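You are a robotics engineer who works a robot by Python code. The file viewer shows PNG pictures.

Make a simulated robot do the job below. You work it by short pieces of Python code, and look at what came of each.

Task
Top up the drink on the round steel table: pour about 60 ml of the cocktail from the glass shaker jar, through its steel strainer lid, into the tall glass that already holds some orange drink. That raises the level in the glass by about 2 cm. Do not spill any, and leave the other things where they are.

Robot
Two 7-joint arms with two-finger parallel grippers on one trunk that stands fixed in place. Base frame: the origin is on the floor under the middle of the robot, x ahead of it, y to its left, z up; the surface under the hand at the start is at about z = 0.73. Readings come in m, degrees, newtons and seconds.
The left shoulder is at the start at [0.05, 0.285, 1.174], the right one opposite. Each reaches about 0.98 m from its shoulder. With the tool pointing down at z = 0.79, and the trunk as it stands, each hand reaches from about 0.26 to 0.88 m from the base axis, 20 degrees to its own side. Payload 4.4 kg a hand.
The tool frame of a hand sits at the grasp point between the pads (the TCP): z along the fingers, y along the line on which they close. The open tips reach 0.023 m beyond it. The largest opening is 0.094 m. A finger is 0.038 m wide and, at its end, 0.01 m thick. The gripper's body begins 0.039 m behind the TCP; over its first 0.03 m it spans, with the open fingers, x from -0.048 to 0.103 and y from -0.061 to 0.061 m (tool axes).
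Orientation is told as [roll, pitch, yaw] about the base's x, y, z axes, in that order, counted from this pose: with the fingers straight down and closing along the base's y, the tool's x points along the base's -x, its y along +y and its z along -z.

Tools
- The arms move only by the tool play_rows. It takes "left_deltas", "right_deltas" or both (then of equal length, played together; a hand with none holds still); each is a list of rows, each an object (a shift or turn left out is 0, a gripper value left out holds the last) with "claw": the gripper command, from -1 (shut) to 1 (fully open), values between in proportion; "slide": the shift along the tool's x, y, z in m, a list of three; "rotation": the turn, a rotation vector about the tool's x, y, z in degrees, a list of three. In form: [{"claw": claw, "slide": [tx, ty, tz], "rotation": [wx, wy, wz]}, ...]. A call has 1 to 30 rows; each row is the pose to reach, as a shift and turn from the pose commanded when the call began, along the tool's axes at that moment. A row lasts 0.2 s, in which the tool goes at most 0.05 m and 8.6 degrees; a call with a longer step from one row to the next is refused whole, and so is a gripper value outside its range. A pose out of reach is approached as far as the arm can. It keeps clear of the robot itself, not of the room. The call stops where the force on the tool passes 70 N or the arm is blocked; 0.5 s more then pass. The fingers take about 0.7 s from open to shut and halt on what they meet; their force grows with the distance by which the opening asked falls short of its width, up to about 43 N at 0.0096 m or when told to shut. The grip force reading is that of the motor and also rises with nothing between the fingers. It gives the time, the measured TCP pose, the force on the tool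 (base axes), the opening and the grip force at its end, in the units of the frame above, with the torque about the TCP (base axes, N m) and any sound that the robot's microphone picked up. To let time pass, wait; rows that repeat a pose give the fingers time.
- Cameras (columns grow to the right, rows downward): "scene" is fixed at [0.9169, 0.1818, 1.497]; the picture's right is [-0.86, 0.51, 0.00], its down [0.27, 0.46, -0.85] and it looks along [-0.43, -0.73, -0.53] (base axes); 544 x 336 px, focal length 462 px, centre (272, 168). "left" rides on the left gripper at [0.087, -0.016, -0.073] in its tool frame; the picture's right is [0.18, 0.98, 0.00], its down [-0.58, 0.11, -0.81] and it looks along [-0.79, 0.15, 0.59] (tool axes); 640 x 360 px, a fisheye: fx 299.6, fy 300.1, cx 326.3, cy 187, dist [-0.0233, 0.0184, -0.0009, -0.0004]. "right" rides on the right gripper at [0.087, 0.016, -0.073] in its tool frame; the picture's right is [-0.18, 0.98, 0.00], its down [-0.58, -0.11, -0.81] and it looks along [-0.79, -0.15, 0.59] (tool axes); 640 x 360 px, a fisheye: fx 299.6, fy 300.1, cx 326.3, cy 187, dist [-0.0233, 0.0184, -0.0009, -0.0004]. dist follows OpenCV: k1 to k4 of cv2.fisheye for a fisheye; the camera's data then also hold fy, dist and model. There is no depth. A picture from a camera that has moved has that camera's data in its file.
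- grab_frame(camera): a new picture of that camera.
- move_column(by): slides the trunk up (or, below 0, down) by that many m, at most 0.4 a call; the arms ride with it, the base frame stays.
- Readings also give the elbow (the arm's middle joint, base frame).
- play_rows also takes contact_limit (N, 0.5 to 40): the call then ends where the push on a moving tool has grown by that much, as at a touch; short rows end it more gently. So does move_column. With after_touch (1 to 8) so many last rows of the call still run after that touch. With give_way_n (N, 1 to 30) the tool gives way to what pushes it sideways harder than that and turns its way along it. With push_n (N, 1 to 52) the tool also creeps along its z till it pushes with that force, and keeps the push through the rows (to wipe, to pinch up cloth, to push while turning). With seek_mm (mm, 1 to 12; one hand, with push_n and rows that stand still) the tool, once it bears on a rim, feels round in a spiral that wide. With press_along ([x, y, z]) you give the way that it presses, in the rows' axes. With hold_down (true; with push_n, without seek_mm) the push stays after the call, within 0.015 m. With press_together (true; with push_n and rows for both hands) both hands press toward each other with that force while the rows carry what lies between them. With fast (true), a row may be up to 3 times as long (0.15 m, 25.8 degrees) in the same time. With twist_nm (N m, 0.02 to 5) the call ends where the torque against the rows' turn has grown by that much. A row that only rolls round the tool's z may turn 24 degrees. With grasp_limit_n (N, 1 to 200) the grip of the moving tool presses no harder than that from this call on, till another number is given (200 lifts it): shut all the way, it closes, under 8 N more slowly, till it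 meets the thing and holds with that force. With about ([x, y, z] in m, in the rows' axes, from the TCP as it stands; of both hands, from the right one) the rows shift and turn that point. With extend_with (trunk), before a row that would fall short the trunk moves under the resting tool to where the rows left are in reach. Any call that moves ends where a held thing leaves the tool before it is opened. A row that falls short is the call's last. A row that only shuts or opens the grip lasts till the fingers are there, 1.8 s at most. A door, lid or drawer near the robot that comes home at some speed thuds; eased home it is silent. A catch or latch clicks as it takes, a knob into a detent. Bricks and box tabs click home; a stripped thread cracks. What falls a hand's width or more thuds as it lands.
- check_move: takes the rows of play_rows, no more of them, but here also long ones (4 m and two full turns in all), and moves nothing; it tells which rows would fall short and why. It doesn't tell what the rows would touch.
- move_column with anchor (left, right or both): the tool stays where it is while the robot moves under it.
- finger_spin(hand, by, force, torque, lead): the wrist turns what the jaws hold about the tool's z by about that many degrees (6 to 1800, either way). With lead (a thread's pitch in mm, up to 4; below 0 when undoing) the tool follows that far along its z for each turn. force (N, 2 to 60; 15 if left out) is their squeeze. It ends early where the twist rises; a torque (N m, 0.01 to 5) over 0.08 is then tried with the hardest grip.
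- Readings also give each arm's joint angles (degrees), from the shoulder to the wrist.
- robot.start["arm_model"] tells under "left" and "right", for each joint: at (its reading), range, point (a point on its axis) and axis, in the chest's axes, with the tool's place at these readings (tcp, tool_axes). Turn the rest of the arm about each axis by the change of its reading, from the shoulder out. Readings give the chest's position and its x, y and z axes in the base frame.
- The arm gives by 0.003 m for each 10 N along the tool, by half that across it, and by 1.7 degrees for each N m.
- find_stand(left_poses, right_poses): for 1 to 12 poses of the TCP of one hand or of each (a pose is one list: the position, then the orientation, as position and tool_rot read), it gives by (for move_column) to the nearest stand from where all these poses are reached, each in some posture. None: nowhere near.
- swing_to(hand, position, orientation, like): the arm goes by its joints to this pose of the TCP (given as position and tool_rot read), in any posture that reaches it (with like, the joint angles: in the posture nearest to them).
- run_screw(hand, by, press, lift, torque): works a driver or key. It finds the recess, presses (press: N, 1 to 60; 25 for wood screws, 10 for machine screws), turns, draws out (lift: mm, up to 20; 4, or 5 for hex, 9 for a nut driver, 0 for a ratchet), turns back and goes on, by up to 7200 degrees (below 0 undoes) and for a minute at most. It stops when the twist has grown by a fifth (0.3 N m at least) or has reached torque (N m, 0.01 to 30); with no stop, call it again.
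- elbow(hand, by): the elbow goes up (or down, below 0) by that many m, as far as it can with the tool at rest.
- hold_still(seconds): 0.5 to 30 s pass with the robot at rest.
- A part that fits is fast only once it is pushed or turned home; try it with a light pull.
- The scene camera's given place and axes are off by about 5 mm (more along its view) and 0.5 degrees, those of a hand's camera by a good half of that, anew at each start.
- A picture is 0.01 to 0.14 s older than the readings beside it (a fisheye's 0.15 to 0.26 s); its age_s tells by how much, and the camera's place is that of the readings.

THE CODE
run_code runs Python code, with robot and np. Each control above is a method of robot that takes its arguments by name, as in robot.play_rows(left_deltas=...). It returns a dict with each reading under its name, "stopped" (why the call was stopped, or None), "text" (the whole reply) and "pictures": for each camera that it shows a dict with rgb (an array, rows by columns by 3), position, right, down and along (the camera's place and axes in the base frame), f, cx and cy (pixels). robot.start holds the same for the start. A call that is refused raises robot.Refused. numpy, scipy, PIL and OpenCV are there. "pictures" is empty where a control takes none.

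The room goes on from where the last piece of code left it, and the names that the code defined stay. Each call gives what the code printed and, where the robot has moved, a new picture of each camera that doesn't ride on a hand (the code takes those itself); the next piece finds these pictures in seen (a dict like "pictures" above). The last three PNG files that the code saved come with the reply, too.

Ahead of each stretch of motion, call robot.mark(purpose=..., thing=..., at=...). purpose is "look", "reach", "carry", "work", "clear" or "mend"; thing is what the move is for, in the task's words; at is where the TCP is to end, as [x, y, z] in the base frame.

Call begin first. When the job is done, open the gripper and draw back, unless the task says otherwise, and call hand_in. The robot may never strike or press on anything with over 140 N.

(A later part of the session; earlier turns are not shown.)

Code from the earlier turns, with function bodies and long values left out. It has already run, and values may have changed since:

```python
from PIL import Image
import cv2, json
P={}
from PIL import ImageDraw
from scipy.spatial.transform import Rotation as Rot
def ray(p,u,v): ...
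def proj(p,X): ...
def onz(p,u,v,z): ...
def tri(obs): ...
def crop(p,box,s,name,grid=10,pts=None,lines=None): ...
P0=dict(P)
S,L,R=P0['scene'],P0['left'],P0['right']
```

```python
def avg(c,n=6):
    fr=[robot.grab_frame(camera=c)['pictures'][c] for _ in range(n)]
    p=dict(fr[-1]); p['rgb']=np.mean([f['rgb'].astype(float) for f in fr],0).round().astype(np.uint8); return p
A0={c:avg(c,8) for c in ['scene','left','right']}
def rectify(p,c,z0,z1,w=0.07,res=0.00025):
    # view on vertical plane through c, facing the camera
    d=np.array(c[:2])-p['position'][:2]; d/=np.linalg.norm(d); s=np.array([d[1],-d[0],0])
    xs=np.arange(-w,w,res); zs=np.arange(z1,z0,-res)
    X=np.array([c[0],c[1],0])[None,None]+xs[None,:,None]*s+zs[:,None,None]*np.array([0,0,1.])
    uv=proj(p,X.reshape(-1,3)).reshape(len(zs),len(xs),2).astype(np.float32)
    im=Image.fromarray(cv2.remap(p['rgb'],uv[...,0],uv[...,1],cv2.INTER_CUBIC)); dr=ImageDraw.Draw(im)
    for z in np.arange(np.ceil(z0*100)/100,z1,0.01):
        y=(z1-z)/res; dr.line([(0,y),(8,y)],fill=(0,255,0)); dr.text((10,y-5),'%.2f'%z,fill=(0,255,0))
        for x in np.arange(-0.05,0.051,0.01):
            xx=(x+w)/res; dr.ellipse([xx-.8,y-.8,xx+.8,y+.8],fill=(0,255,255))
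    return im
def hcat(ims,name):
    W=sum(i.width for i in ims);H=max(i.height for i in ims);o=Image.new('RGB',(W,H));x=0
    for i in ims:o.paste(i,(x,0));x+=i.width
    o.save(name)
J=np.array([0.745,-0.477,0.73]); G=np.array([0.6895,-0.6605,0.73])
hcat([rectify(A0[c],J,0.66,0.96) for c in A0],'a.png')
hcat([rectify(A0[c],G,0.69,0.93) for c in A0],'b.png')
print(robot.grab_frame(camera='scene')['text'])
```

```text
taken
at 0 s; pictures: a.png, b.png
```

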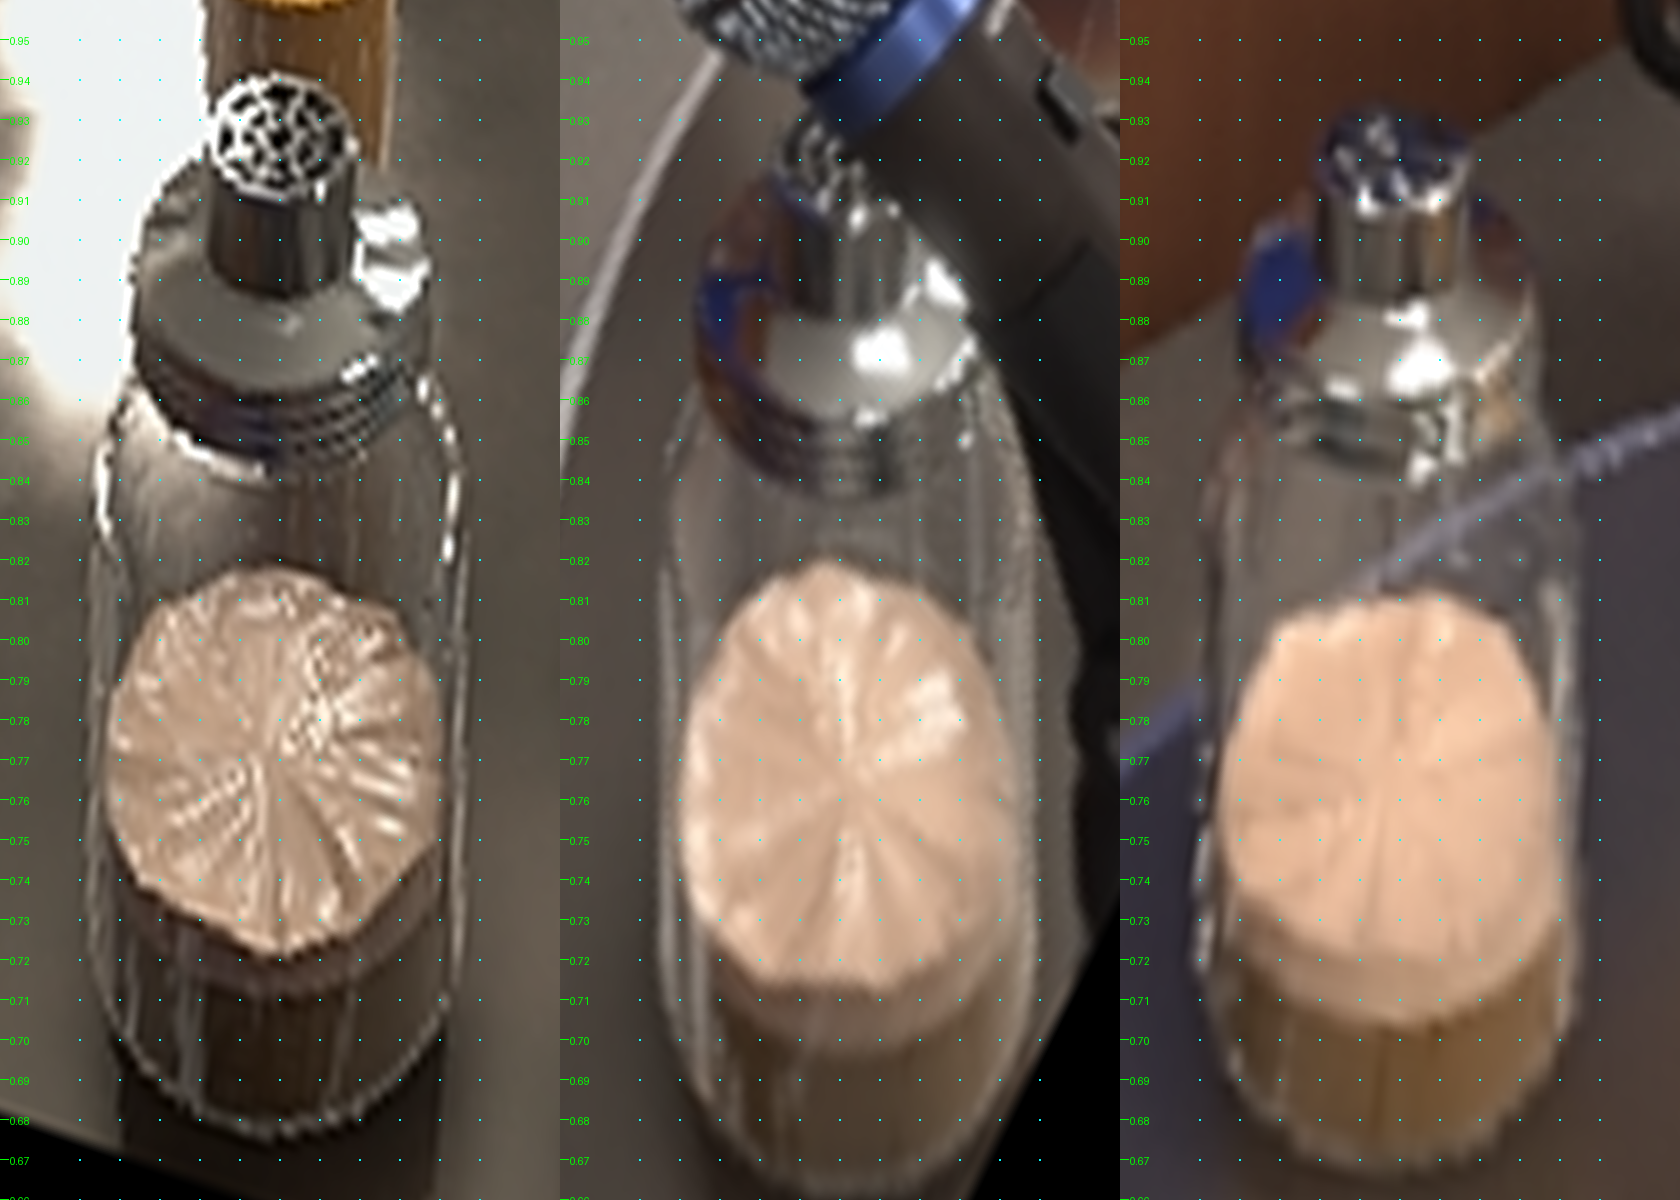

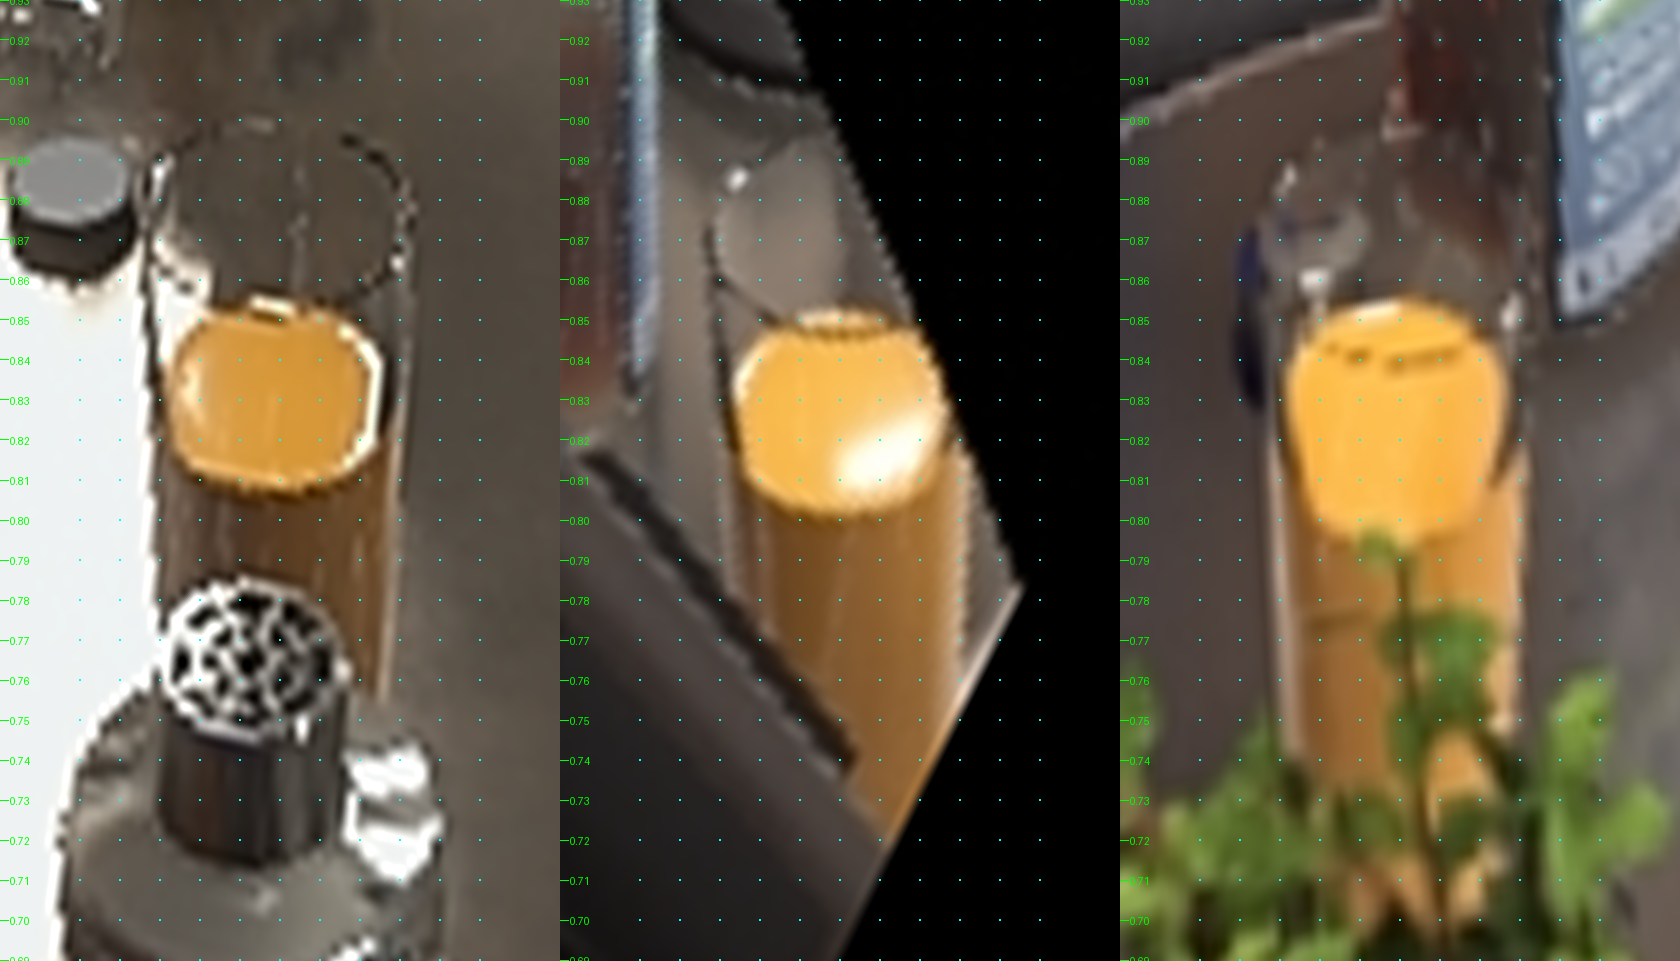

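```python
print(robot.grab_frame(camera='scene').keys())
S,L,R=A0['scene'],A0['left'],A0['right']
R0=np.diag([-1.,1,-1])
def rot_of(rpy): return Rot.from_euler('xyz',rpy,degrees=True).as_matrix()@R0
def rpy_of(M): return Rot.from_matrix(M@R0.T).as_euler('xyz',degrees=True)
def boxlines(p,pos,M,lo,hi):
    Ls=[]
    for ax in range(3):
        o=[a for a in range(3) if a!=ax]
        for a in (lo,hi):
            for b in (lo,hi):
                q=np.zeros((8,3)); q[:,ax]=np.linspace(lo[ax],hi[ax],8); q[:,o[0]]=a[o[0]]; q[:,o[1]]=b[o[1]]
                Ls.append(proj(p,pos+q@M.T))
    return Ls
st=robot.start
Ls=[]
for h in ('left','right'):
    pos=np.array(st[h+'_position']);M=rot_of(st[h+'_tool_rot'])
    Ls+=boxlines(S,pos,M,(-.02,-.052,-.06),(.02,.052,-.039))+boxlines(S,pos,M,(-.03,-.045,-.1),(.03,.045,-.06))+boxlines(S,pos,M,(-.019,.047,-.039),(.019,.057,.023))
    if h=='right': Ls+=boxlines(S,pos,M,(.075,-.005,-.1),(.115,.04,-.06))
crop(S,(290,0,500,245),5,'a.png',lines=Ls)
crop(S,(295,0,410,100),9,'b.png')
# carve plant
def green(p):
    a=p['rgb'].astype(int); return (a[...,1]>a[...,0]+3)&(a[...,1]>a[...,2]+15)
gR=green(R); gR[:,:240]=0; gR[145:]=0; gS=cv2.dilate(green(S).astype(np.uint8),np.ones((3,3)))
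cv2.circle(gS,(225,191),17,1,-1); cv2.fillPoly(gS,[np.array([[240,186],[295,222],[275,222],[262,247],[235,208]])],1)
g=np.stack(np.meshgrid(np.arange(.42,.68,.004),np.arange(-.72,-.5,.004),np.arange(.8,.97,.004),indexing='ij'),-1).reshape(-1,3)
def samp(m,p,X):
    uv=proj(p,X).round().astype(int); ok=(uv[:,0]>=0)&(uv[:,0]<m.shape[1])&(uv[:,1]>=0)&(uv[:,1]<m.shape[0]); o=np.zeros(len(X),bool); o[ok]=m[uv[ok,1],uv[ok,0]]>0; return o
plant=g[samp(gR,R,g)&samp(gS,S,g)]
print(len(plant),plant.min(0),plant.max(0))
for x in np.arange(.48,.67,.02):
    print('%.2f'%x,' '.join('%5.3f'%(plant[(abs(plant[:,0]-x)<=.01)&(abs(plant[:,1]-y)<=.01),2].max(initial=0)) for y in np.arange(-.52,-.72,-.02)))
```

```text
dict_keys(['stopped', 'text', 'taken', 'pictures'])
7116 [ 0.476 -0.68   0.8  ] [ 0.624 -0.536  0.94 ]
0.48 0.000 0.000 0.000 0.852 0.840 0.860 0.856 0.000 0.000 0.000
0.50 0.000 0.000 0.000 0.864 0.876 0.872 0.864 0.816 0.000 0.000
0.52 0.000 0.908 0.912 0.900 0.892 0.904 0.892 0.844 0.000 0.000
0.54 0.000 0.928 0.924 0.932 0.924 0.928 0.916 0.892 0.000 0.000
0.56 0.000 0.928 0.940 0.924 0.916 0.928 0.908 0.896 0.800 0.000
0.58 0.000 0.912 0.920 0.904 0.896 0.908 0.896 0.884 0.848 0.000
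0.60 0.000 0.884 0.900 0.900 0.876 0.884 0.884 0.860 0.832 0.000
0.62 0.000 0.000 0.864 0.868 0.852 0.828 0.000 0.000 0.000 0.000
0.64 0.000 0.000 0.000 0.000 0.000 0.000 0.000 0.000 0.000 0.000
0.66 0.000 0.000 0.000 0.000 0.000 0.000 0.000 0.000 0.000 0.000
at 0 s; pictures: a.png, b.png
```

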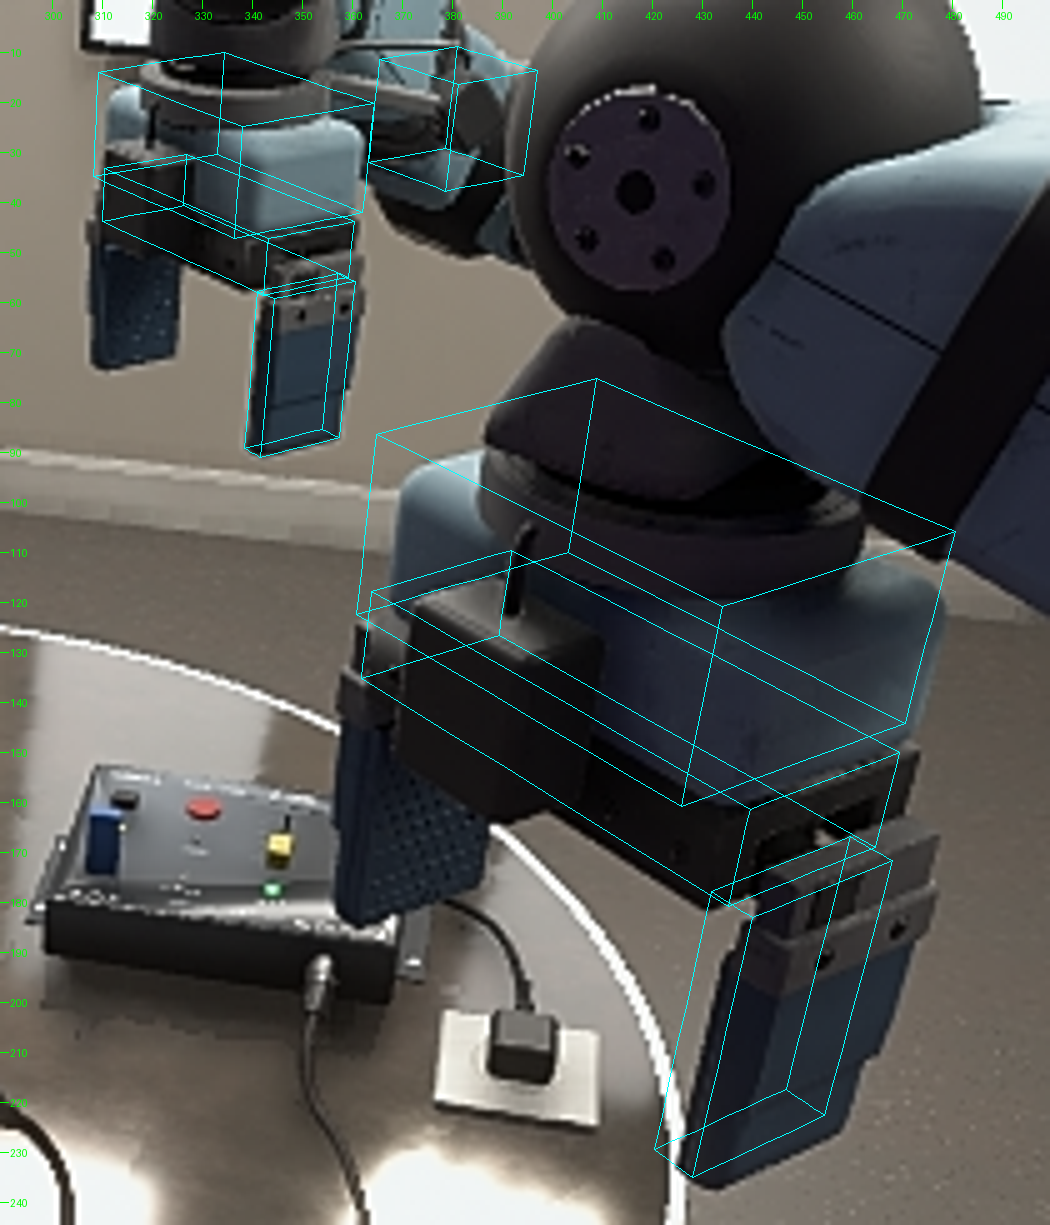

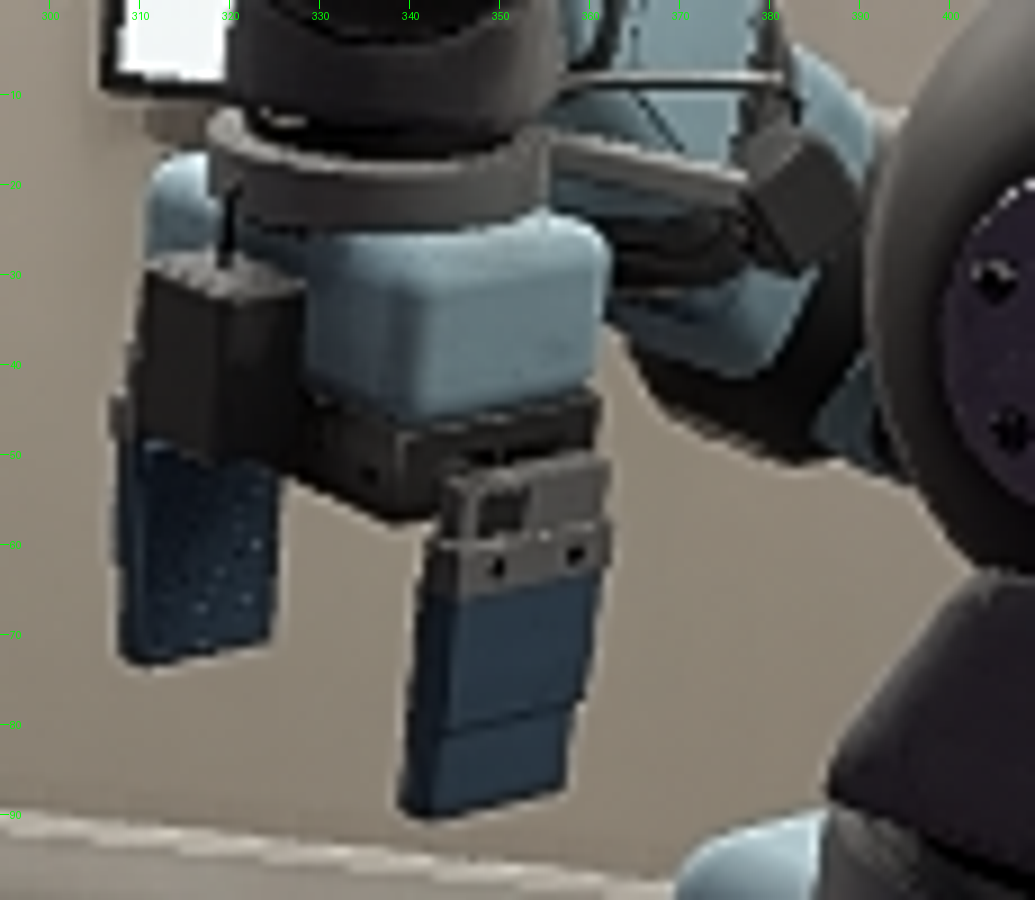

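```python
am=robot.start['arm_model']['right']
chest=np.array(st['chest position']); 
def fk(q):
    Rm=np.eye(3);t=np.zeros(3);pts=[];axs=[]
    for i in range(7):
        p=Rm@np.array(am['point'][i])+t; a=Rm@np.array(am['axis'][i]); a/=np.linalg.norm(a)
        pts.append(p+chest);axs.append(a)
        Ri=Rot.from_rotvec(a*np.radians(q[i]-am['at'][i])).as_matrix()
        Rm=Ri@Rm; t=Ri@(t-p)+p
    return Rm@np.array(am['tcp'])+t+chest, Rm@np.array(am['tool_axes']).T, np.array(pts), np.array(axs)
rng=np.array(am['range'])
def ik(q,pos,M):
    q=np.array(q,float)
    for _ in range(60):
        p,Mm,pts,axs=fk(q); e=np.r_[pos-p,0.3*Rot.from_matrix(M@Mm.T).as_rotvec()]
        if np.linalg.norm(e)<1e-5:break
        Jm=np.vstack([np.cross(axs,p-pts).T,0.3*axs.T])
        q=np.clip(q+np.degrees(Jm.T@np.linalg.solve(Jm@Jm.T+1e-4*np.eye(6),e)),rng[:,0],rng[:,1])
    return q,np.linalg.norm(e)
def Rx(a):return Rot.from_euler('x',a,degrees=True).as_matrix()
def Ry(a):return Rot.from_euler('y',a,degrees=True).as_matrix()
def Rz(a):return Rot.from_euler('z',a,degrees=True).as_matrix()
def rows_from(p0,M0,poses,claw=None):
    out=[]
    for p,M in poses:
        r={'slide':(M0.T@(np.array(p)-p0)).tolist(),'rotation':Rot.from_matrix(M0.T@M).as_rotvec(degrees=True).tolist()}
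        if claw is not None:r['claw']=claw
        out.append(r)
    return out
def slerp(A,B,s): return A@Rot.from_rotvec(s*Rot.from_matrix(A.T@B).as_rotvec()).as_matrix()
phi=25
Mg=rot_of([0,-(90-phi),0]); print(Mg[:,2])
pg=np.array([0.740,-0.477,0.883])
p0=np.array(st['right_position']);M0=rot_of(st['right_tool_rot'])
def Mp(th,beta,eta): return Rz(eta)@Rx(-th)@Rz(beta)@Mg
print(Mp(90,18,5)[:,2])
way=[(p0,M0),(pg-0.09*Mg[:,2]+[0,0,.02],Mg),(pg,Mg),(pg+[0,-.01,.12],Mg),(np.array([.69,-.62,1.03]),Mp(60,12,3)),(np.array([.69,-.71,.935]),Mp(88,18,5)),(np.array([.69,-.71,.935]),Mp(105,18,5))]
q=np.array(st['right_joint angles'])
for (a,A),(b,B) in zip(way[:-1],way[1:]):
    for s in np.linspace(0,1,21)[1:]:
        q,e=ik(q,a+(b-a)*s,slerp(A,B,s))
        if abs(s-.5)<1e-6 or s==1: print(q.round(0),round(e,4),fk(q)[2][3],fk(q)[2][5])
for n in range(2,8):
    print(n,robot.check_move(right_deltas=rows_from(p0,M0,way[1:n]))['text'])
# cable
from scipy.interpolate import interp1d
cr=np.array([(395,0),(400,22),(415,42),(430,60),(435,75),(437,100)]);cr=interp1d(np.arange(6),cr,axis=0)(np.linspace(0,5,100))
for u,v in [(298,227),(302,235),(303,245),(301,258),(299,272),(305,277)]:
    print(min((tri([(S,u,v),(R,*c)]) for c in cr),key=lambda t:t[1][0]))
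```

```text
[ 0.9063  0.     -0.4226]
[ 0.8955 -0.3459 -0.2801]
[-33.  94.  35. 122.  74. -63.  39.] 0.0 [ 0.0837 -0.7041  1.1975] [ 0.4259 -0.4961  1.1961]
[-66. 117.  34. 106.  -6. -33. 117.] 0.0 [ 0.2379 -0.6557  1.2408] [ 0.5116 -0.477   1.0094]
[-66. 129.  24.  97. -16. -33. 139.] 0.0003 [ 0.3062 -0.6049  1.2693] [ 0.5524 -0.477   0.9806]
[-66. 147.   9.  88. -25. -37. 169.] 0.0216 [ 0.3807 -0.5118  1.3008] [ 0.5979 -0.4791  0.966 ]
[-59. 147.   7.  92. -23. -33. 168.] 0.0 [ 0.3623 -0.515   1.337 ] [ 0.5931 -0.482   1.0114]
[-52. 147.   4.  94. -22. -28. 168.] 0.0 [ 0.3369 -0.5158  1.3778] [ 0.5931 -0.487   1.0714]
[-47. 147.  -5.  95. -21. -29. 140.] 0.0 [ 0.3208 -0.5157  1.3989] [ 0.5699 -0.5343  1.0859]
[-45. 147. -13.  95. -22. -33. 114.] 0.0 [ 0.3102 -0.518   1.4089] [ 0.5442 -0.5836  1.0906]
[-53. 147. -15.  89. -23. -39. 105.] 0.0 [ 0.3414 -0.5187  1.3678] [ 0.5449 -0.6189  1.0378]
[-63. 147. -16.  81. -23. -44.  97.] 0.0 [ 0.3695 -0.5191  1.3157] [ 0.545  -0.6557  0.9827]
[-64. 147. -15.  82. -18. -48.  86.] 0.0 [ 0.3723 -0.5188  1.3095] [ 0.5445 -0.6494  0.9723]
[-66. 147. -15.  81. -15. -53.  76.] 0.0 [ 0.3756 -0.5186  1.3018] [ 0.5441 -0.6447  0.9611]
2 every row is in reach
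3 right hand would fall short: row 2 (row 2: joint 1, 2 at its end (1 is at the shoulder); short by 0.006 m and 0.0 degrees; another posture of the arm reaches the last pose; with extend_with the robot looks for a place from which the rows are in reach)
4 right hand would fall short: row 2 (row 2: joint 1, 2 at its end (1 is at the shoulder); short by 0.006 m and 0.0 degrees; another posture of the arm reaches the last pose; with extend_with the robot looks for a place from which the rows are in reach)
5 right hand would fall short: row 2 (row 2: joint 1, 2 at its end (1 is at the shoulder); short by 0.006 m and 0.0 degrees; another posture of the arm reaches the last pose; with extend_with the robot looks for a place from which the rows are in reach)
6 right hand would fall short: row 2 (row 2: joint 1, 2 at its end (1 is at the shoulder); short by 0.006 m and 0.0 degrees; another posture of the arm reaches the last pose; with extend_with the robot looks for a place from which the rows are in reach)
7 right hand would fall short: row 2 (row 2: joint 1, 2 at its end (1 is at the shoulder); short by 0.006 m and 0.0 degrees; another posture of the arm reaches the last pose; with extend_with the robot looks for a place from which the rows are in reach)
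(array([ 0.5195, -0.3936,  0.9244]), [0.0001, 0.0001])
(array([ 0.5114, -0.3904,  0.903 ]), [0.0001, 0.0001])
(array([ 0.5091, -0.3886,  0.8774]), [0.0001, 0.0001])
(array([ 0.5099, -0.3921,  0.8401]), [0.0001, 0.0001])
(array([ 0.5095, -0.3976,  0.7958]), [0.0001, 0.0001])
(array([ 0.4836, -0.4111,  0.7562]), [0.0001, 0.0001])
at 0 s; pictures: scene
```

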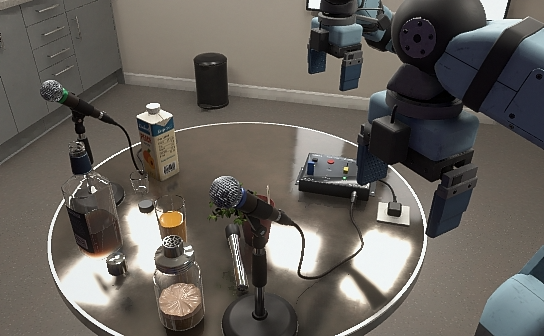

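```python
rs=np.random.RandomState(0)
sols=[]
for k in range(250):
    q,e=ik(rs.uniform(rng[:,0],rng[:,1]),*way[1])
    if e<1e-4: sols.append(q)
q0=np.array(st['right_joint angles'])
def sim(q,way,n=8):
    Q=[q]
    for (a,A),(b,B) in zip(way[:-1],way[1:]):
        for s in np.linspace(0,1,n+1)[1:]:
            q,e=ik(q,a+(b-a)*s,slerp(A,B,s)); Q.append(q)
    return np.array(Q)
sols=[s for s in sols if s[2]>-10]
sols.sort(key=lambda q:(q[5]>0,fk(q)[2][3][2]))
for q in sols:
    Q=sim(q,way[1:],5); m=np.minimum(Q-rng[:,0],rng[:,1]-Q).min()
    if m>8: print(q.round(0),fk(q)[2][3].round(2),'m',round(m),'grasp',Q[5].round(0),'pour',Q[-1].round(0),fk(Q[-1])[2][3].round(2))
```

```text
[ 19.   8.  21. 106.  23. -65. -19.] [ 0.2  -0.35  0.79] m 31 grasp [ 25.   8.  18.  88.  22. -53. -23.] pour [ 17.  42.   5.  81.   6. -27. -78.] [ 0.16 -0.57  0.88]
[ 19.   7.  22. 106.  22. -65. -21.] [ 0.21 -0.34  0.79] m 30 grasp [ 25.   7.  20.  88.  22. -53. -25.] pour [ 17.  41.   6.  81.   6. -27. -80.] [ 0.16 -0.56  0.88]
[ 18.  10.  20. 106.  23. -64. -18.] [ 0.2  -0.36  0.79] m 32 grasp [ 25.   9.  17.  88.  22. -52. -22.] pour [ 17.  43.   4.  81.   5. -27. -76.] [ 0.16 -0.57  0.89]
[ 18.  10.  19. 106.  23. -64. -17.] [ 0.2  -0.37  0.79] m 32 grasp [ 25.   9.  16.  88.  23. -52. -21.] pour [ 17.  43.   3.  81.   5. -27. -76.] [ 0.16 -0.57  0.89]
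[ 16.  17.  14. 106.  25. -61. -10.] [ 0.18 -0.41  0.8 ] m 38 grasp [ 23.  15.  10.  88.  24. -50. -14.] pour [ 17.  47.  -1.  81.   1. -27. -67.] [ 0.15 -0.59  0.91]
[ 24.  -2.  30. 106.  19. -69. -31.] [ 0.23 -0.28  0.8 ] m 21 grasp [ 29.  -1.  28.  88.  19. -56. -35.] pour [ 18.  35.  12.  81.  11. -28. -93.] [ 0.17 -0.53  0.86]
[ 24.  -3.  30. 106.  19. -69. -32.] [ 0.24 -0.27  0.8 ] m 20 grasp [ 29.  -2.  29.  88.  19. -57. -36.] pour [ 18.  35.  13.  81.  12. -28. -95.] [ 0.18 -0.53  0.86]
[ 15.  20.  12. 106.  26. -60.  -6.] [ 0.17 -0.43  0.8 ] m 38 grasp [ 23.  18.   8.  88.  25. -49. -11.] pour [ 17.  49.  -3.  81.  -0. -27. -63.] [ 0.15 -0.6   0.91]
[ 15.  20.  12. 106.  26. -59.  -6.] [ 0.17 -0.43  0.8 ] m 38 grasp [ 23.  18.   7.  88.  25. -48. -10.] pour [ 17.  49.  -4.  81.  -1. -27. -62.] [ 0.15 -0.6   0.92]
[ 25.  -5.  32. 106.  18. -70. -35.] [ 0.24 -0.26  0.8 ] m 18 grasp [ 30.  -3.  31.  88.  18. -57. -38.] pour [ 19.  34.  14.  81.  13. -28. -98.] [ 0.18 -0.52  0.85]
[ 15.  23.  10. 106.  26. -58.  -3.] [ 0.17 -0.45  0.81] m 38 grasp [ 22.  20.   5.  88.  25. -47.  -7.] pour [ 17.  51.  -6.  81.  -2. -27. -59.] [ 0.15 -0.61  0.92]
[ 15.  23.   9. 106.  26. -58.  -3.] [ 0.17 -0.45  0.81] m 38 grasp [ 22.  21.   5.  88.  25. -47.  -7.] pour [ 17.  51.  -6.  81.  -2. -27. -58.] [ 0.15 -0.61  0.93]
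[ 27.  -6.  34. 106.  17. -71. -37.] [ 0.25 -0.25  0.81] m 17 grasp [ 31.  -5.  33.  88.  17. -58. -40.] pour [  19.   32.   15.   81.   13.  -29. -100.] [ 0.18 -0.51  0.85]
[ 14.  26.   7. 106.  27. -57.   1.] [ 0.16 -0.47  0.81] m 38 grasp [ 22.  23.   2.  88.  26. -46.  -4.] pour [ 17.  52.  -8.  81.  -4. -27. -54.] [ 0.15 -0.62  0.93]
[ 28.  -9.  37. 106.  16. -71. -40.] [ 0.26 -0.23  0.82] m 14 grasp [ 33.  -7.  36.  88.  16. -58. -43.] pour [  20.   31.   17.   81.   15.  -29. -104.] [ 0.19 -0.5   0.84]
[ 14.  26.   7. 106.  27. -56.   1.] [ 0.16 -0.48  0.82] m 38 grasp [ 22.  23.   2.  88.  26. -46.  -3.] pour [ 17.  53.  -9.  81.  -4. -27. -54.] [ 0.15 -0.62  0.94]
[ 14.  28.   5. 106.  27. -55.   3.] [ 0.16 -0.49  0.82] m 38 grasp [ 22.  25.  -0.  88.  26. -45.  -1.] pour [ 18.  54. -10.  81.  -5. -27. -51.] [ 0.14 -0.62  0.94]
[ 30. -12.  40. 106.  14. -72. -44.] [ 0.27 -0.21  0.83] m 11 grasp [ 34.  -9.  40.  88.  15. -59. -47.] pour [  21.   28.   20.   81.   16.  -30. -109.] [ 0.2  -0.49  0.84]
[ 14.  42.  -5. 106.  27. -49.  19.] [ 0.14 -0.56  0.87] m 38 grasp [ 24.  35. -12.  88.  26. -40.  14.] pour [ 22.  61. -23.  81. -11. -28. -34.] [ 0.14 -0.65  0.99]
[ 14.  44.  -8. 106.  27. -48.  22.] [ 0.14 -0.58  0.89] m 38 grasp [ 24.  38. -15.  88.  26. -39.  17.] pour [ 23.  62. -26.  81. -12. -28. -31.] [ 0.15 -0.65  1.  ]
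[ 15.  46.  -9. 106.  27. -47.  25.] [ 0.14 -0.59  0.9 ] m 38 grasp [ 25.  39. -17.  88.  26. -39.  19.] pour [ 24.  63. -28.  81. -13. -29. -29.] [ 0.15 -0.66  1.  ]
at 0 s; pictures: none, as the robot has not moved
```

```python
sols=[]
for k in range(400):
    q,e=ik(rs.uniform(rng[:,0],rng[:,1]),*way[1])
    el=fk(q)[2][3]
    if e<1e-4 and el[2]>0.95 and el[1]<-.45 and all(np.abs(q-s).max()>7 for s in sols): sols.append(q)
sols.sort(key=lambda q:(q[5]>0,q[0]>0,fk(q)[2][3][2]))
for q in sols:
    Q=sim(q,way[1:],5); m=np.minimum(Q-rng[:,0],rng[:,1]-Q).min()
    print(q.round(0),fk(q)[2][3].round(2),'m',round(m),'grasp',Q[5].round(0),'pour',Q[-1].round(0),fk(Q[-1])[2][3].round(2))
```

```text
[-66. 117.  34. 106.  -6. -33. 117.] [ 0.24 -0.66  1.24] m 0 grasp [-66. 147.   9.  88. -25. -36. 169.] pour [-66. 147. -15.  81. -15. -53.  76.] [ 0.38 -0.52  1.3 ]
[-59. 123.  22. 106. -12. -34. 131.] [ 0.26 -0.63  1.28] m 0 grasp [-66. 147.   9.  88. -25. -36. 169.] pour [-66. 147. -15.  81. -15. -53.  76.] [ 0.38 -0.52  1.3 ]
[-54. 136.   7. 106. -20. -38. 153.] [ 0.31 -0.58  1.34] m 0 grasp [-66. 147.   9.  88. -25. -36. 169.] pour [-66. 147. -15.  81. -15. -53.  76.] [ 0.38 -0.52  1.3 ]
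[-53. 142.   2. 106. -23. -41. 163.] [ 0.33 -0.54  1.36] m 0 grasp [-66. 147.   9.  88. -25. -37. 169.] pour [-66. 147. -15.  81. -15. -53.  76.] [ 0.38 -0.52  1.3 ]
[-53. 147.  -2. 106. -25. -43. 170.] [ 0.34 -0.51  1.37] m 0 grasp [-66. 147.   9.  88. -25. -37. 169.] pour [-66. 147. -15.  81. -15. -53.  76.] [ 0.38 -0.52  1.3 ]
[ 22.  60. -27. 106.  23. -41.  44.] [ 0.15 -0.64  0.98] m 38 grasp [ 31.  49. -33.  88.  23. -34.  37.] pour [ 35.  69. -47.  81. -18. -31. -14.] [ 0.15 -0.67  1.05]
[ 30.  65. -40. 106.  20. -38.  55.] [ 0.16 -0.66  1.02] m 38 grasp [ 37.  54. -45.  88.  20. -32.  47.] pour [ 44.  71. -60.  81. -19. -32.  -7.] [ 0.16 -0.68  1.07]
[ 41.  69. -54. 106.  17. -36.  64.] [ 0.17 -0.67  1.06] m 38 grasp [ 45.  57. -57.  88.  16. -30.  59.] pour [ 55.  73. -74.  81. -21. -33.  -0.] [ 0.17 -0.68  1.1 ]
[ 49.  71. -64. 106.  15. -35.  69.] [ 0.17 -0.68  1.08] m 38 grasp [ 51.  59. -66.  88.  14. -29.  66.] pour [ 62.  73. -84.  81. -21. -34.   4.] [ 0.17 -0.68  1.11]
[ 59.  72. -76. 106.  12. -34.  75.] [ 0.18 -0.68  1.1 ] m 38 grasp [ 58.  60. -77.  88.  10. -28.  74.] pour [ 72.  73. -97.  81. -22. -35.   9.] [ 0.18 -0.68  1.13]
[  80.   72. -102.  106.    7.  -33.   88.] [ 0.19 -0.68  1.15] m 18 grasp [  75.   60. -101.   88.    2.  -27.   93.] pour [  96.   70. -129.   81.  -23.  -38.   22.] [ 0.21 -0.67  1.18]
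[  93.   71. -118.  106.    3.  -33.   96.] [ 0.21 -0.68  1.18] m 0 grasp [  85.   59. -115.   88.   -3.  -27.  105.] pour [ 106.   65. -147.   81.  -23.  -41.   31.] [ 0.23 -0.66  1.21]
[ 104.   68. -131.  106.   -1.  -33.  105.] [ 0.22 -0.67  1.2 ] m 0 grasp [  92.   57. -125.   88.   -7.  -28.  115.] pour [ 106.   65. -147.   81.  -23.  -41.   31.] [ 0.23 -0.66  1.21]
[ 115.   63. -147.  106.   -7.  -33.  118.] [ 0.24 -0.65  1.24] m 0 grasp [ 100.   52. -139.   88.  -13.  -29.  129.] pour [ 106.   65. -147.   81.  -23.  -41.   31.] [ 0.23 -0.66  1.21]
[-55. 131.  13. 106. 163.  36. -36.] [ 0.29 -0.6   1.32] m 0 grasp [-66. 147.   9.  88. 155.  36. -11.] pour [ -65.  144.  -11.   81.  164.   52. -108.] [ 0.36 -0.54  1.3 ]
[-53. 137.   6. 106. 159.  39. -24.] [ 0.31 -0.57  1.34] m 0 grasp [-66. 147.   9.  88. 155.  36. -11.] pour [ -65.  144.  -11.   81.  164.   52. -108.] [ 0.36 -0.54  1.3 ]
[-53. 147.  -2. 106. 155.  43. -10.] [ 0.34 -0.51  1.37] m 0 grasp [-66. 147.   9.  88. 155.  36. -11.] pour [ -65.  144.  -11.   81.  164.   52. -108.] [ 0.36 -0.54  1.3 ]
[  19.   56.  -21.  106. -155.   42. -142.] [ 0.15 -0.63  0.95] m 0 grasp [  29.   46.  -28.   88. -156.   35. -149.] pour [  67.   73.  -90.   84. -164.   38. -172.] [ 0.18 -0.68  1.12]
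[  23.   60.  -28.  106. -157.   40. -134.] [ 0.15 -0.65  0.98] m 0 grasp [  32.   50.  -35.   88. -158.   34. -142.] pour [  67.   73.  -90.   84. -164.   38. -172.] [ 0.18 -0.68  1.12]
at 0 s; pictures: none, as the robot has not moved
```

```python
qpre,_=ik([50,71,-65,106,15,-35,70],*way[1])
w1=(np.array([0.45,-0.52,1.04]),rot_of([0,-25,0]))
Q=sim(qpre,[way[1],w1],12); q1=Q[-1]; print(Q.round(0)); print(fk(q1)[2][3])
for s in np.linspace(0,1,11):
    p,M,pts,_=fk(q0+(q1-q0)*s); print(p,rpy_of(M).round(0),pts[3])
```

```text
[[ 50.  71. -65. 106.  15. -35.  70.]
 [ 52.  74. -67. 109.  21. -37.  66.]
 [ 54.  76. -68. 111.  28. -39.  62.]
 [ 55.  79. -68. 113.  34. -41.  58.]
 [ 57.  81. -68. 115.  40. -43.  55.]
 [ 58.  83. -68. 117.  46. -46.  51.]
 [ 59.  85. -68. 119.  52. -48.  48.]
 [ 60.  87. -67. 121.  57. -51.  45.]
 [ 61.  89. -67. 122.  62. -54.  42.]
 [ 61.  91. -66. 123.  67. -57.  39.]
 [ 62.  93. -65. 124.  71. -60.  37.]
 [ 63.  95. -64. 125.  75. -64.  35.]
 [ 64.  97. -63. 126.  79. -67.  33.]]
[ 0.0264 -0.705   1.1963]
[ 0.3666 -0.5161  1.178 ] [-0.  0. -0.] [ 0.0602 -0.7059  1.1659]
[ 0.383  -0.5085  1.1648] [-0. -2.  0.] [ 0.0648 -0.7058  1.1709]
[ 0.3977 -0.5028  1.1518] [-0. -5.  0.] [ 0.0674 -0.7057  1.1765]
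[ 0.4105 -0.4993  1.1388] [-1. -7.  0.] [ 0.0681 -0.7057  1.1823]
[ 0.4214 -0.498   1.1258] [ -1. -10.   0.] [ 0.0668 -0.7056  1.188 ]
[ 0.4304 -0.4988  1.1126] [ -1. -12.   0.] [ 0.0635 -0.7055  1.193 ]
[ 0.4377 -0.5015  1.0992] [ -1. -15.   0.] [ 0.0585 -0.7055  1.197 ]
[ 0.4431 -0.5056  1.0853] [ -1. -17.   0.] [ 0.0519 -0.7054  1.1996]
[ 0.4469 -0.5105  1.0709] [ -1. -20.   0.] [ 0.0441 -0.7053  1.2005]
[ 0.4491 -0.5156  1.0558] [ -1. -22.   0.] [ 0.0355 -0.7052  1.1995]
[ 0.45 -0.52  1.04] [  0. -25.   0.] [ 0.0264 -0.705   1.1963]
at 0 s; pictures: none, as the robot has not moved
```

```python
robot.mark(purpose='reach',thing='glass shaker jar',at=pg.tolist())
r=robot.swing_to(hand='right',position=w1[0].tolist(),orientation=[0,-25,0],like=q1.tolist())
print(r['text'])
A1=avg('right',6); r1=r
crop(A1,(0,0,640,360),2,'a.png',grid=50)
crop(A1,(200,0,450,200),6,'b.png')
```

```text
time_s: 4.2
left_position: [0.5869, -0.1, 1.2212]
left_tool_rot: [0.0, 0.0, 0.2]
left_force: [-0.4, 0.4, -0.7]
left_wrist_torque: [0.01, 0.0, -0.02]
left_gripper_width: 0.094
left_grip_force: 0.1
left_joint angles: [103.3, -0.3, -77.6, 70.4, -81.2, 105.8, -106.5]
left_elbow: [0.4571, 0.2636, 1.2715]
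right_position: [0.4513, -0.5191, 1.0409]
right_tool_rot: [-0.3, -24.5, 0.2]
right_force: [0.8, 0.2, 0.3]
right_wrist_torque: [0.04, -0.01, -0.05]
right_gripper_width: 0.0941
right_grip_force: 0.1
right_joint angles: [-67.6, 84.2, 71.8, 126.0, 77.7, -73.6, 31.8]
right_elbow: [0.0311, -0.7052, 1.1573]
trunk travel left (down, up): [-0.25, 0.313]
chest position: [0.0003, -0.0002, 1.1696]
chest axes: [[1.0, 0.0, 0.0], [0.0, 1.0, 0.0], [0.0, 0.0, 1.0]]
at 4 s; pictures: scene, a.png, b.png
```

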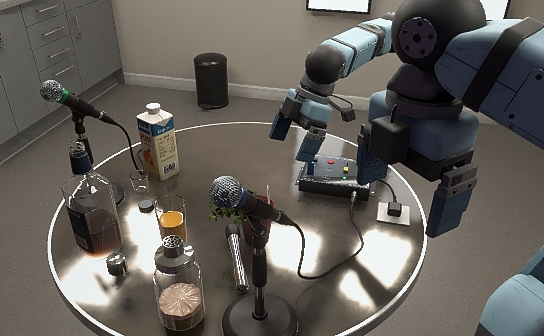

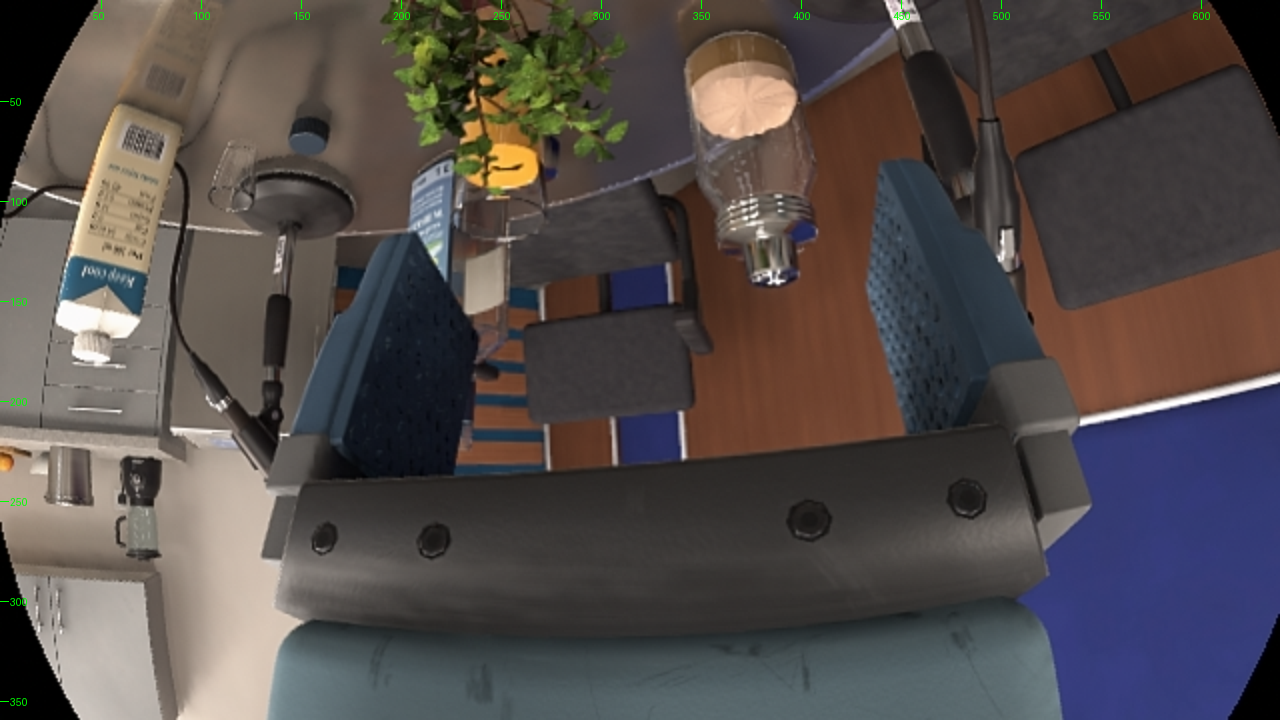

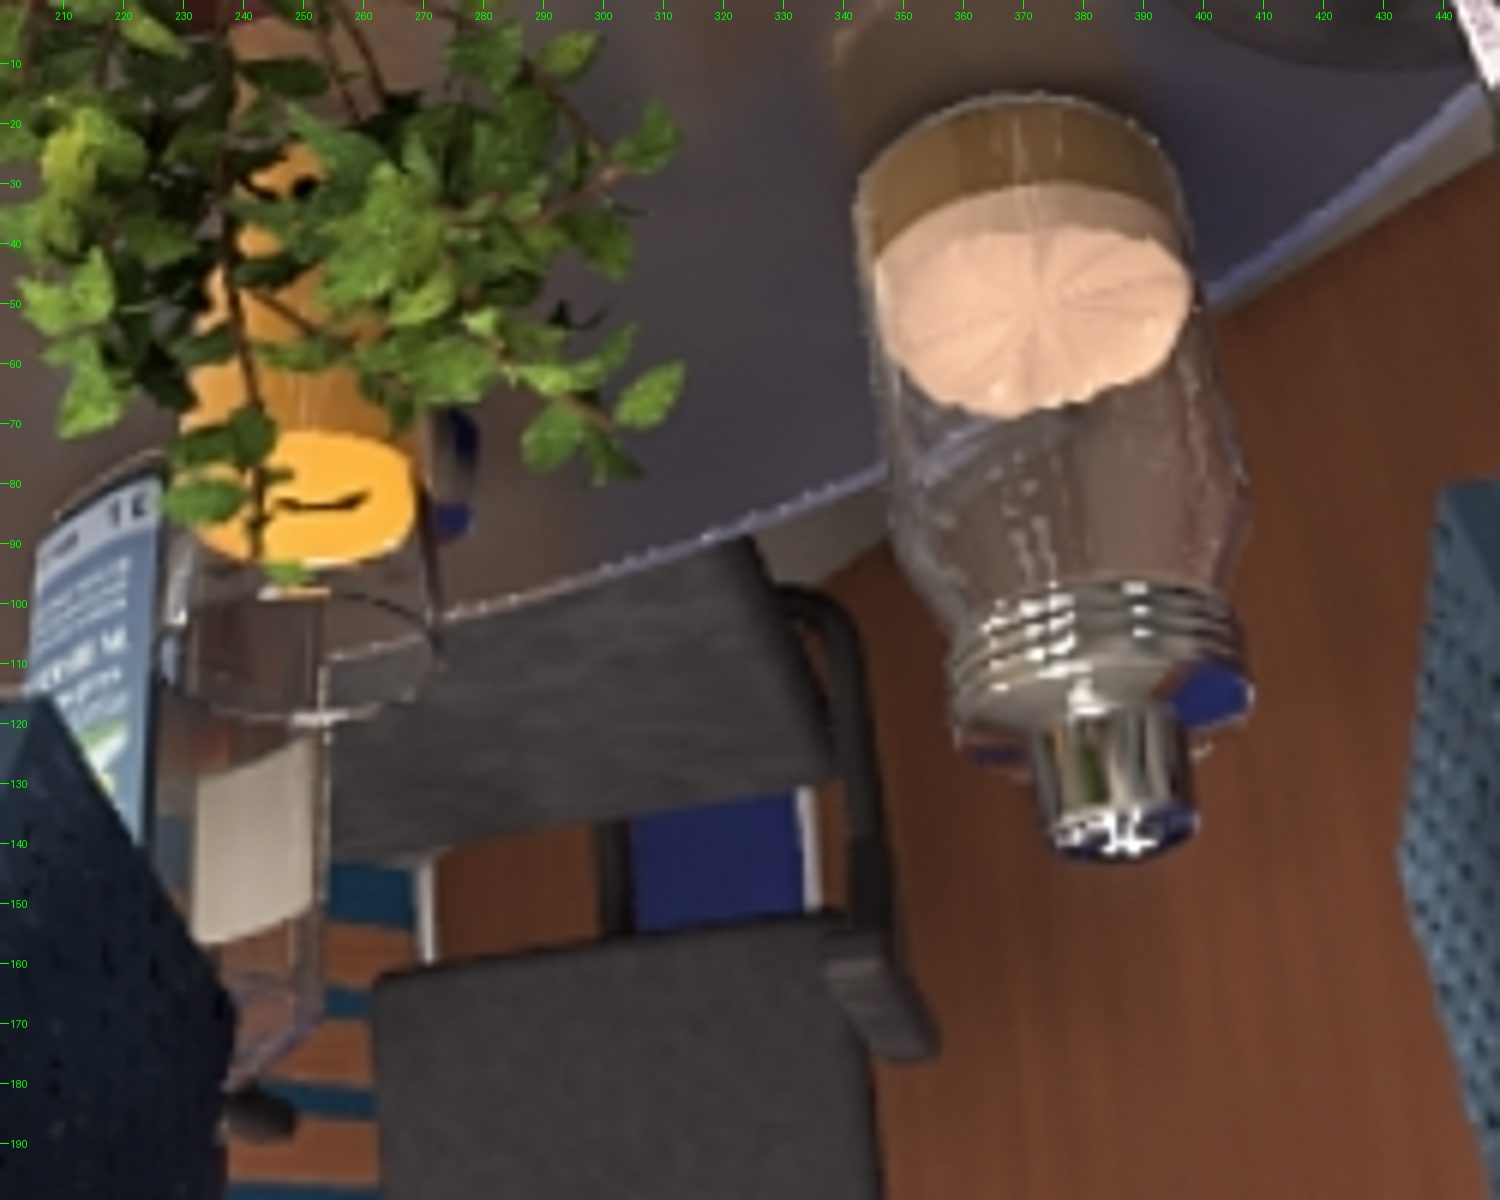

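```python
chest=np.array(r['chest position'])
qc=np.array(r['right_joint angles']); p,M,pts,_=fk(qc); print(p,rpy_of(M),pts[3])
rng_s=rng.copy(); rng=rng+[-4,4]
print(ik([-64,97,63,126,79,-67,33],*w1), ik(q0,*w1)); rng=rng_s
pc=np.array(r['right_position']);Mc=rot_of(r['right_tool_rot'])
for n in (2,3,7): print(n,robot.check_move(right_deltas=rows_from(pc,Mc,way[1:n]))['text'])
for a,b in [((329.5,118.5),(308,65.5)),((318.5,124),(291.5,72.5)),((289,133),(247,95)),((280,124.5),(233,83)),((268,117),(214,68)),((263,109),(207,51)),((272,107),(215,47)),((272,85),(211,24)),((307,103),(270,50)),((304,97),(264,35)),((330,95),(308,23)),((318,110.5),(292,62)),((299,100),(257,40))]:
    print(tri([(R,*a),(A1,*b)]))
print('spout',tri([(R,383.8,186.7),(A1,386.3,138)]),tri([(R,383.8,186.7),(A1,386.3,138),(S,171.8,240.8)]))
print('foam',tri([(R,375.5,131.5),(A1,372.5,51)]))
print('rim',tri([(R,285,160),(A1,249,108.8)]),tri([(R,285,160),(A1,249,108.8),(S,169.2,202.8)]))
print('mic tail',tri([(S,293,223),(A1,494,60)]),tri([(S,279,214),(A1,504,123)]))
hcat([rectify(A1,J,0.68,0.96),rectify(A1,G,0.68,0.96)],'a.png')
```

```text
[ 0.4518 -0.5198  1.0399] [ -0.2662 -24.5955   0.2023] [ 0.0309 -0.7049  1.1549]
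(array([-60.0639,  83.3903,  64.8761, 126.3057,  77.2317, -74.1852,
        31.61  ]), np.float64(3.1696319473590386e-07)) (array([-27.3336,  79.1822,  36.0525, 126.3046,  74.5861, -80.6177,
        29.9559]), np.float64(5.0514909855025504e-08))
2 every row is in reach
3 every row is in reach
7 every row is in reach
(array([ 0.5778, -0.5494,  0.8994]), [0.0005, 0.0005])
(array([ 0.5878, -0.5687,  0.8971]), [0.0006, 0.0006])
(array([ 0.5762, -0.6117,  0.9211]), [0.0007, 0.0007])
(array([ 0.5673, -0.6242,  0.9087]), [0.0012, 0.0012])
(array([ 0.5695, -0.6494,  0.8815]), [0.0005, 0.0005])
(array([ 0.5766, -0.6664,  0.8471]), [0.0001, 0.0001])
(array([ 0.5687, -0.6483,  0.8543]), [0.0022, 0.0022])
(array([ 0.5198, -0.6286,  0.8665]), [0.0006, 0.0006])
(array([ 0.5407, -0.5758,  0.9007]), [0.0009, 0.0009])
(array([ 0.5476, -0.5842,  0.8742]), [0.0002, 0.0002])
(array([ 0.5704, -0.5461,  0.8484]), [0.0011, 0.0011])
(array([ 0.5481, -0.5593,  0.9134]), [0.0022, 0.0022])
(array([ 0.5512, -0.5928,  0.8752]), [0.0004, 0.0004])
spout (array([ 0.7326, -0.4752,  0.9276]), [0.0006, 0.0006]) (array([ 0.7431, -0.4757,  0.9236]), [0.0027, 0.0018, 0.0034])
foam (array([ 0.7428, -0.4738,  0.7689]), [0.0013, 0.0013])
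rim (array([ 0.6805, -0.6542,  0.8782]), [0.0004, 0.0004]) (array([ 0.6886, -0.6584,  0.874 ]), [0.003, 0.0006, 0.0036])
mic tail (array([ 0.5332, -0.3904,  0.9419]), [0.0003, 0.0003]) (array([ 0.5697, -0.3806,  0.9836]), [0.0012, 0.0012])
at 4 s; pictures: scene, a.png
```

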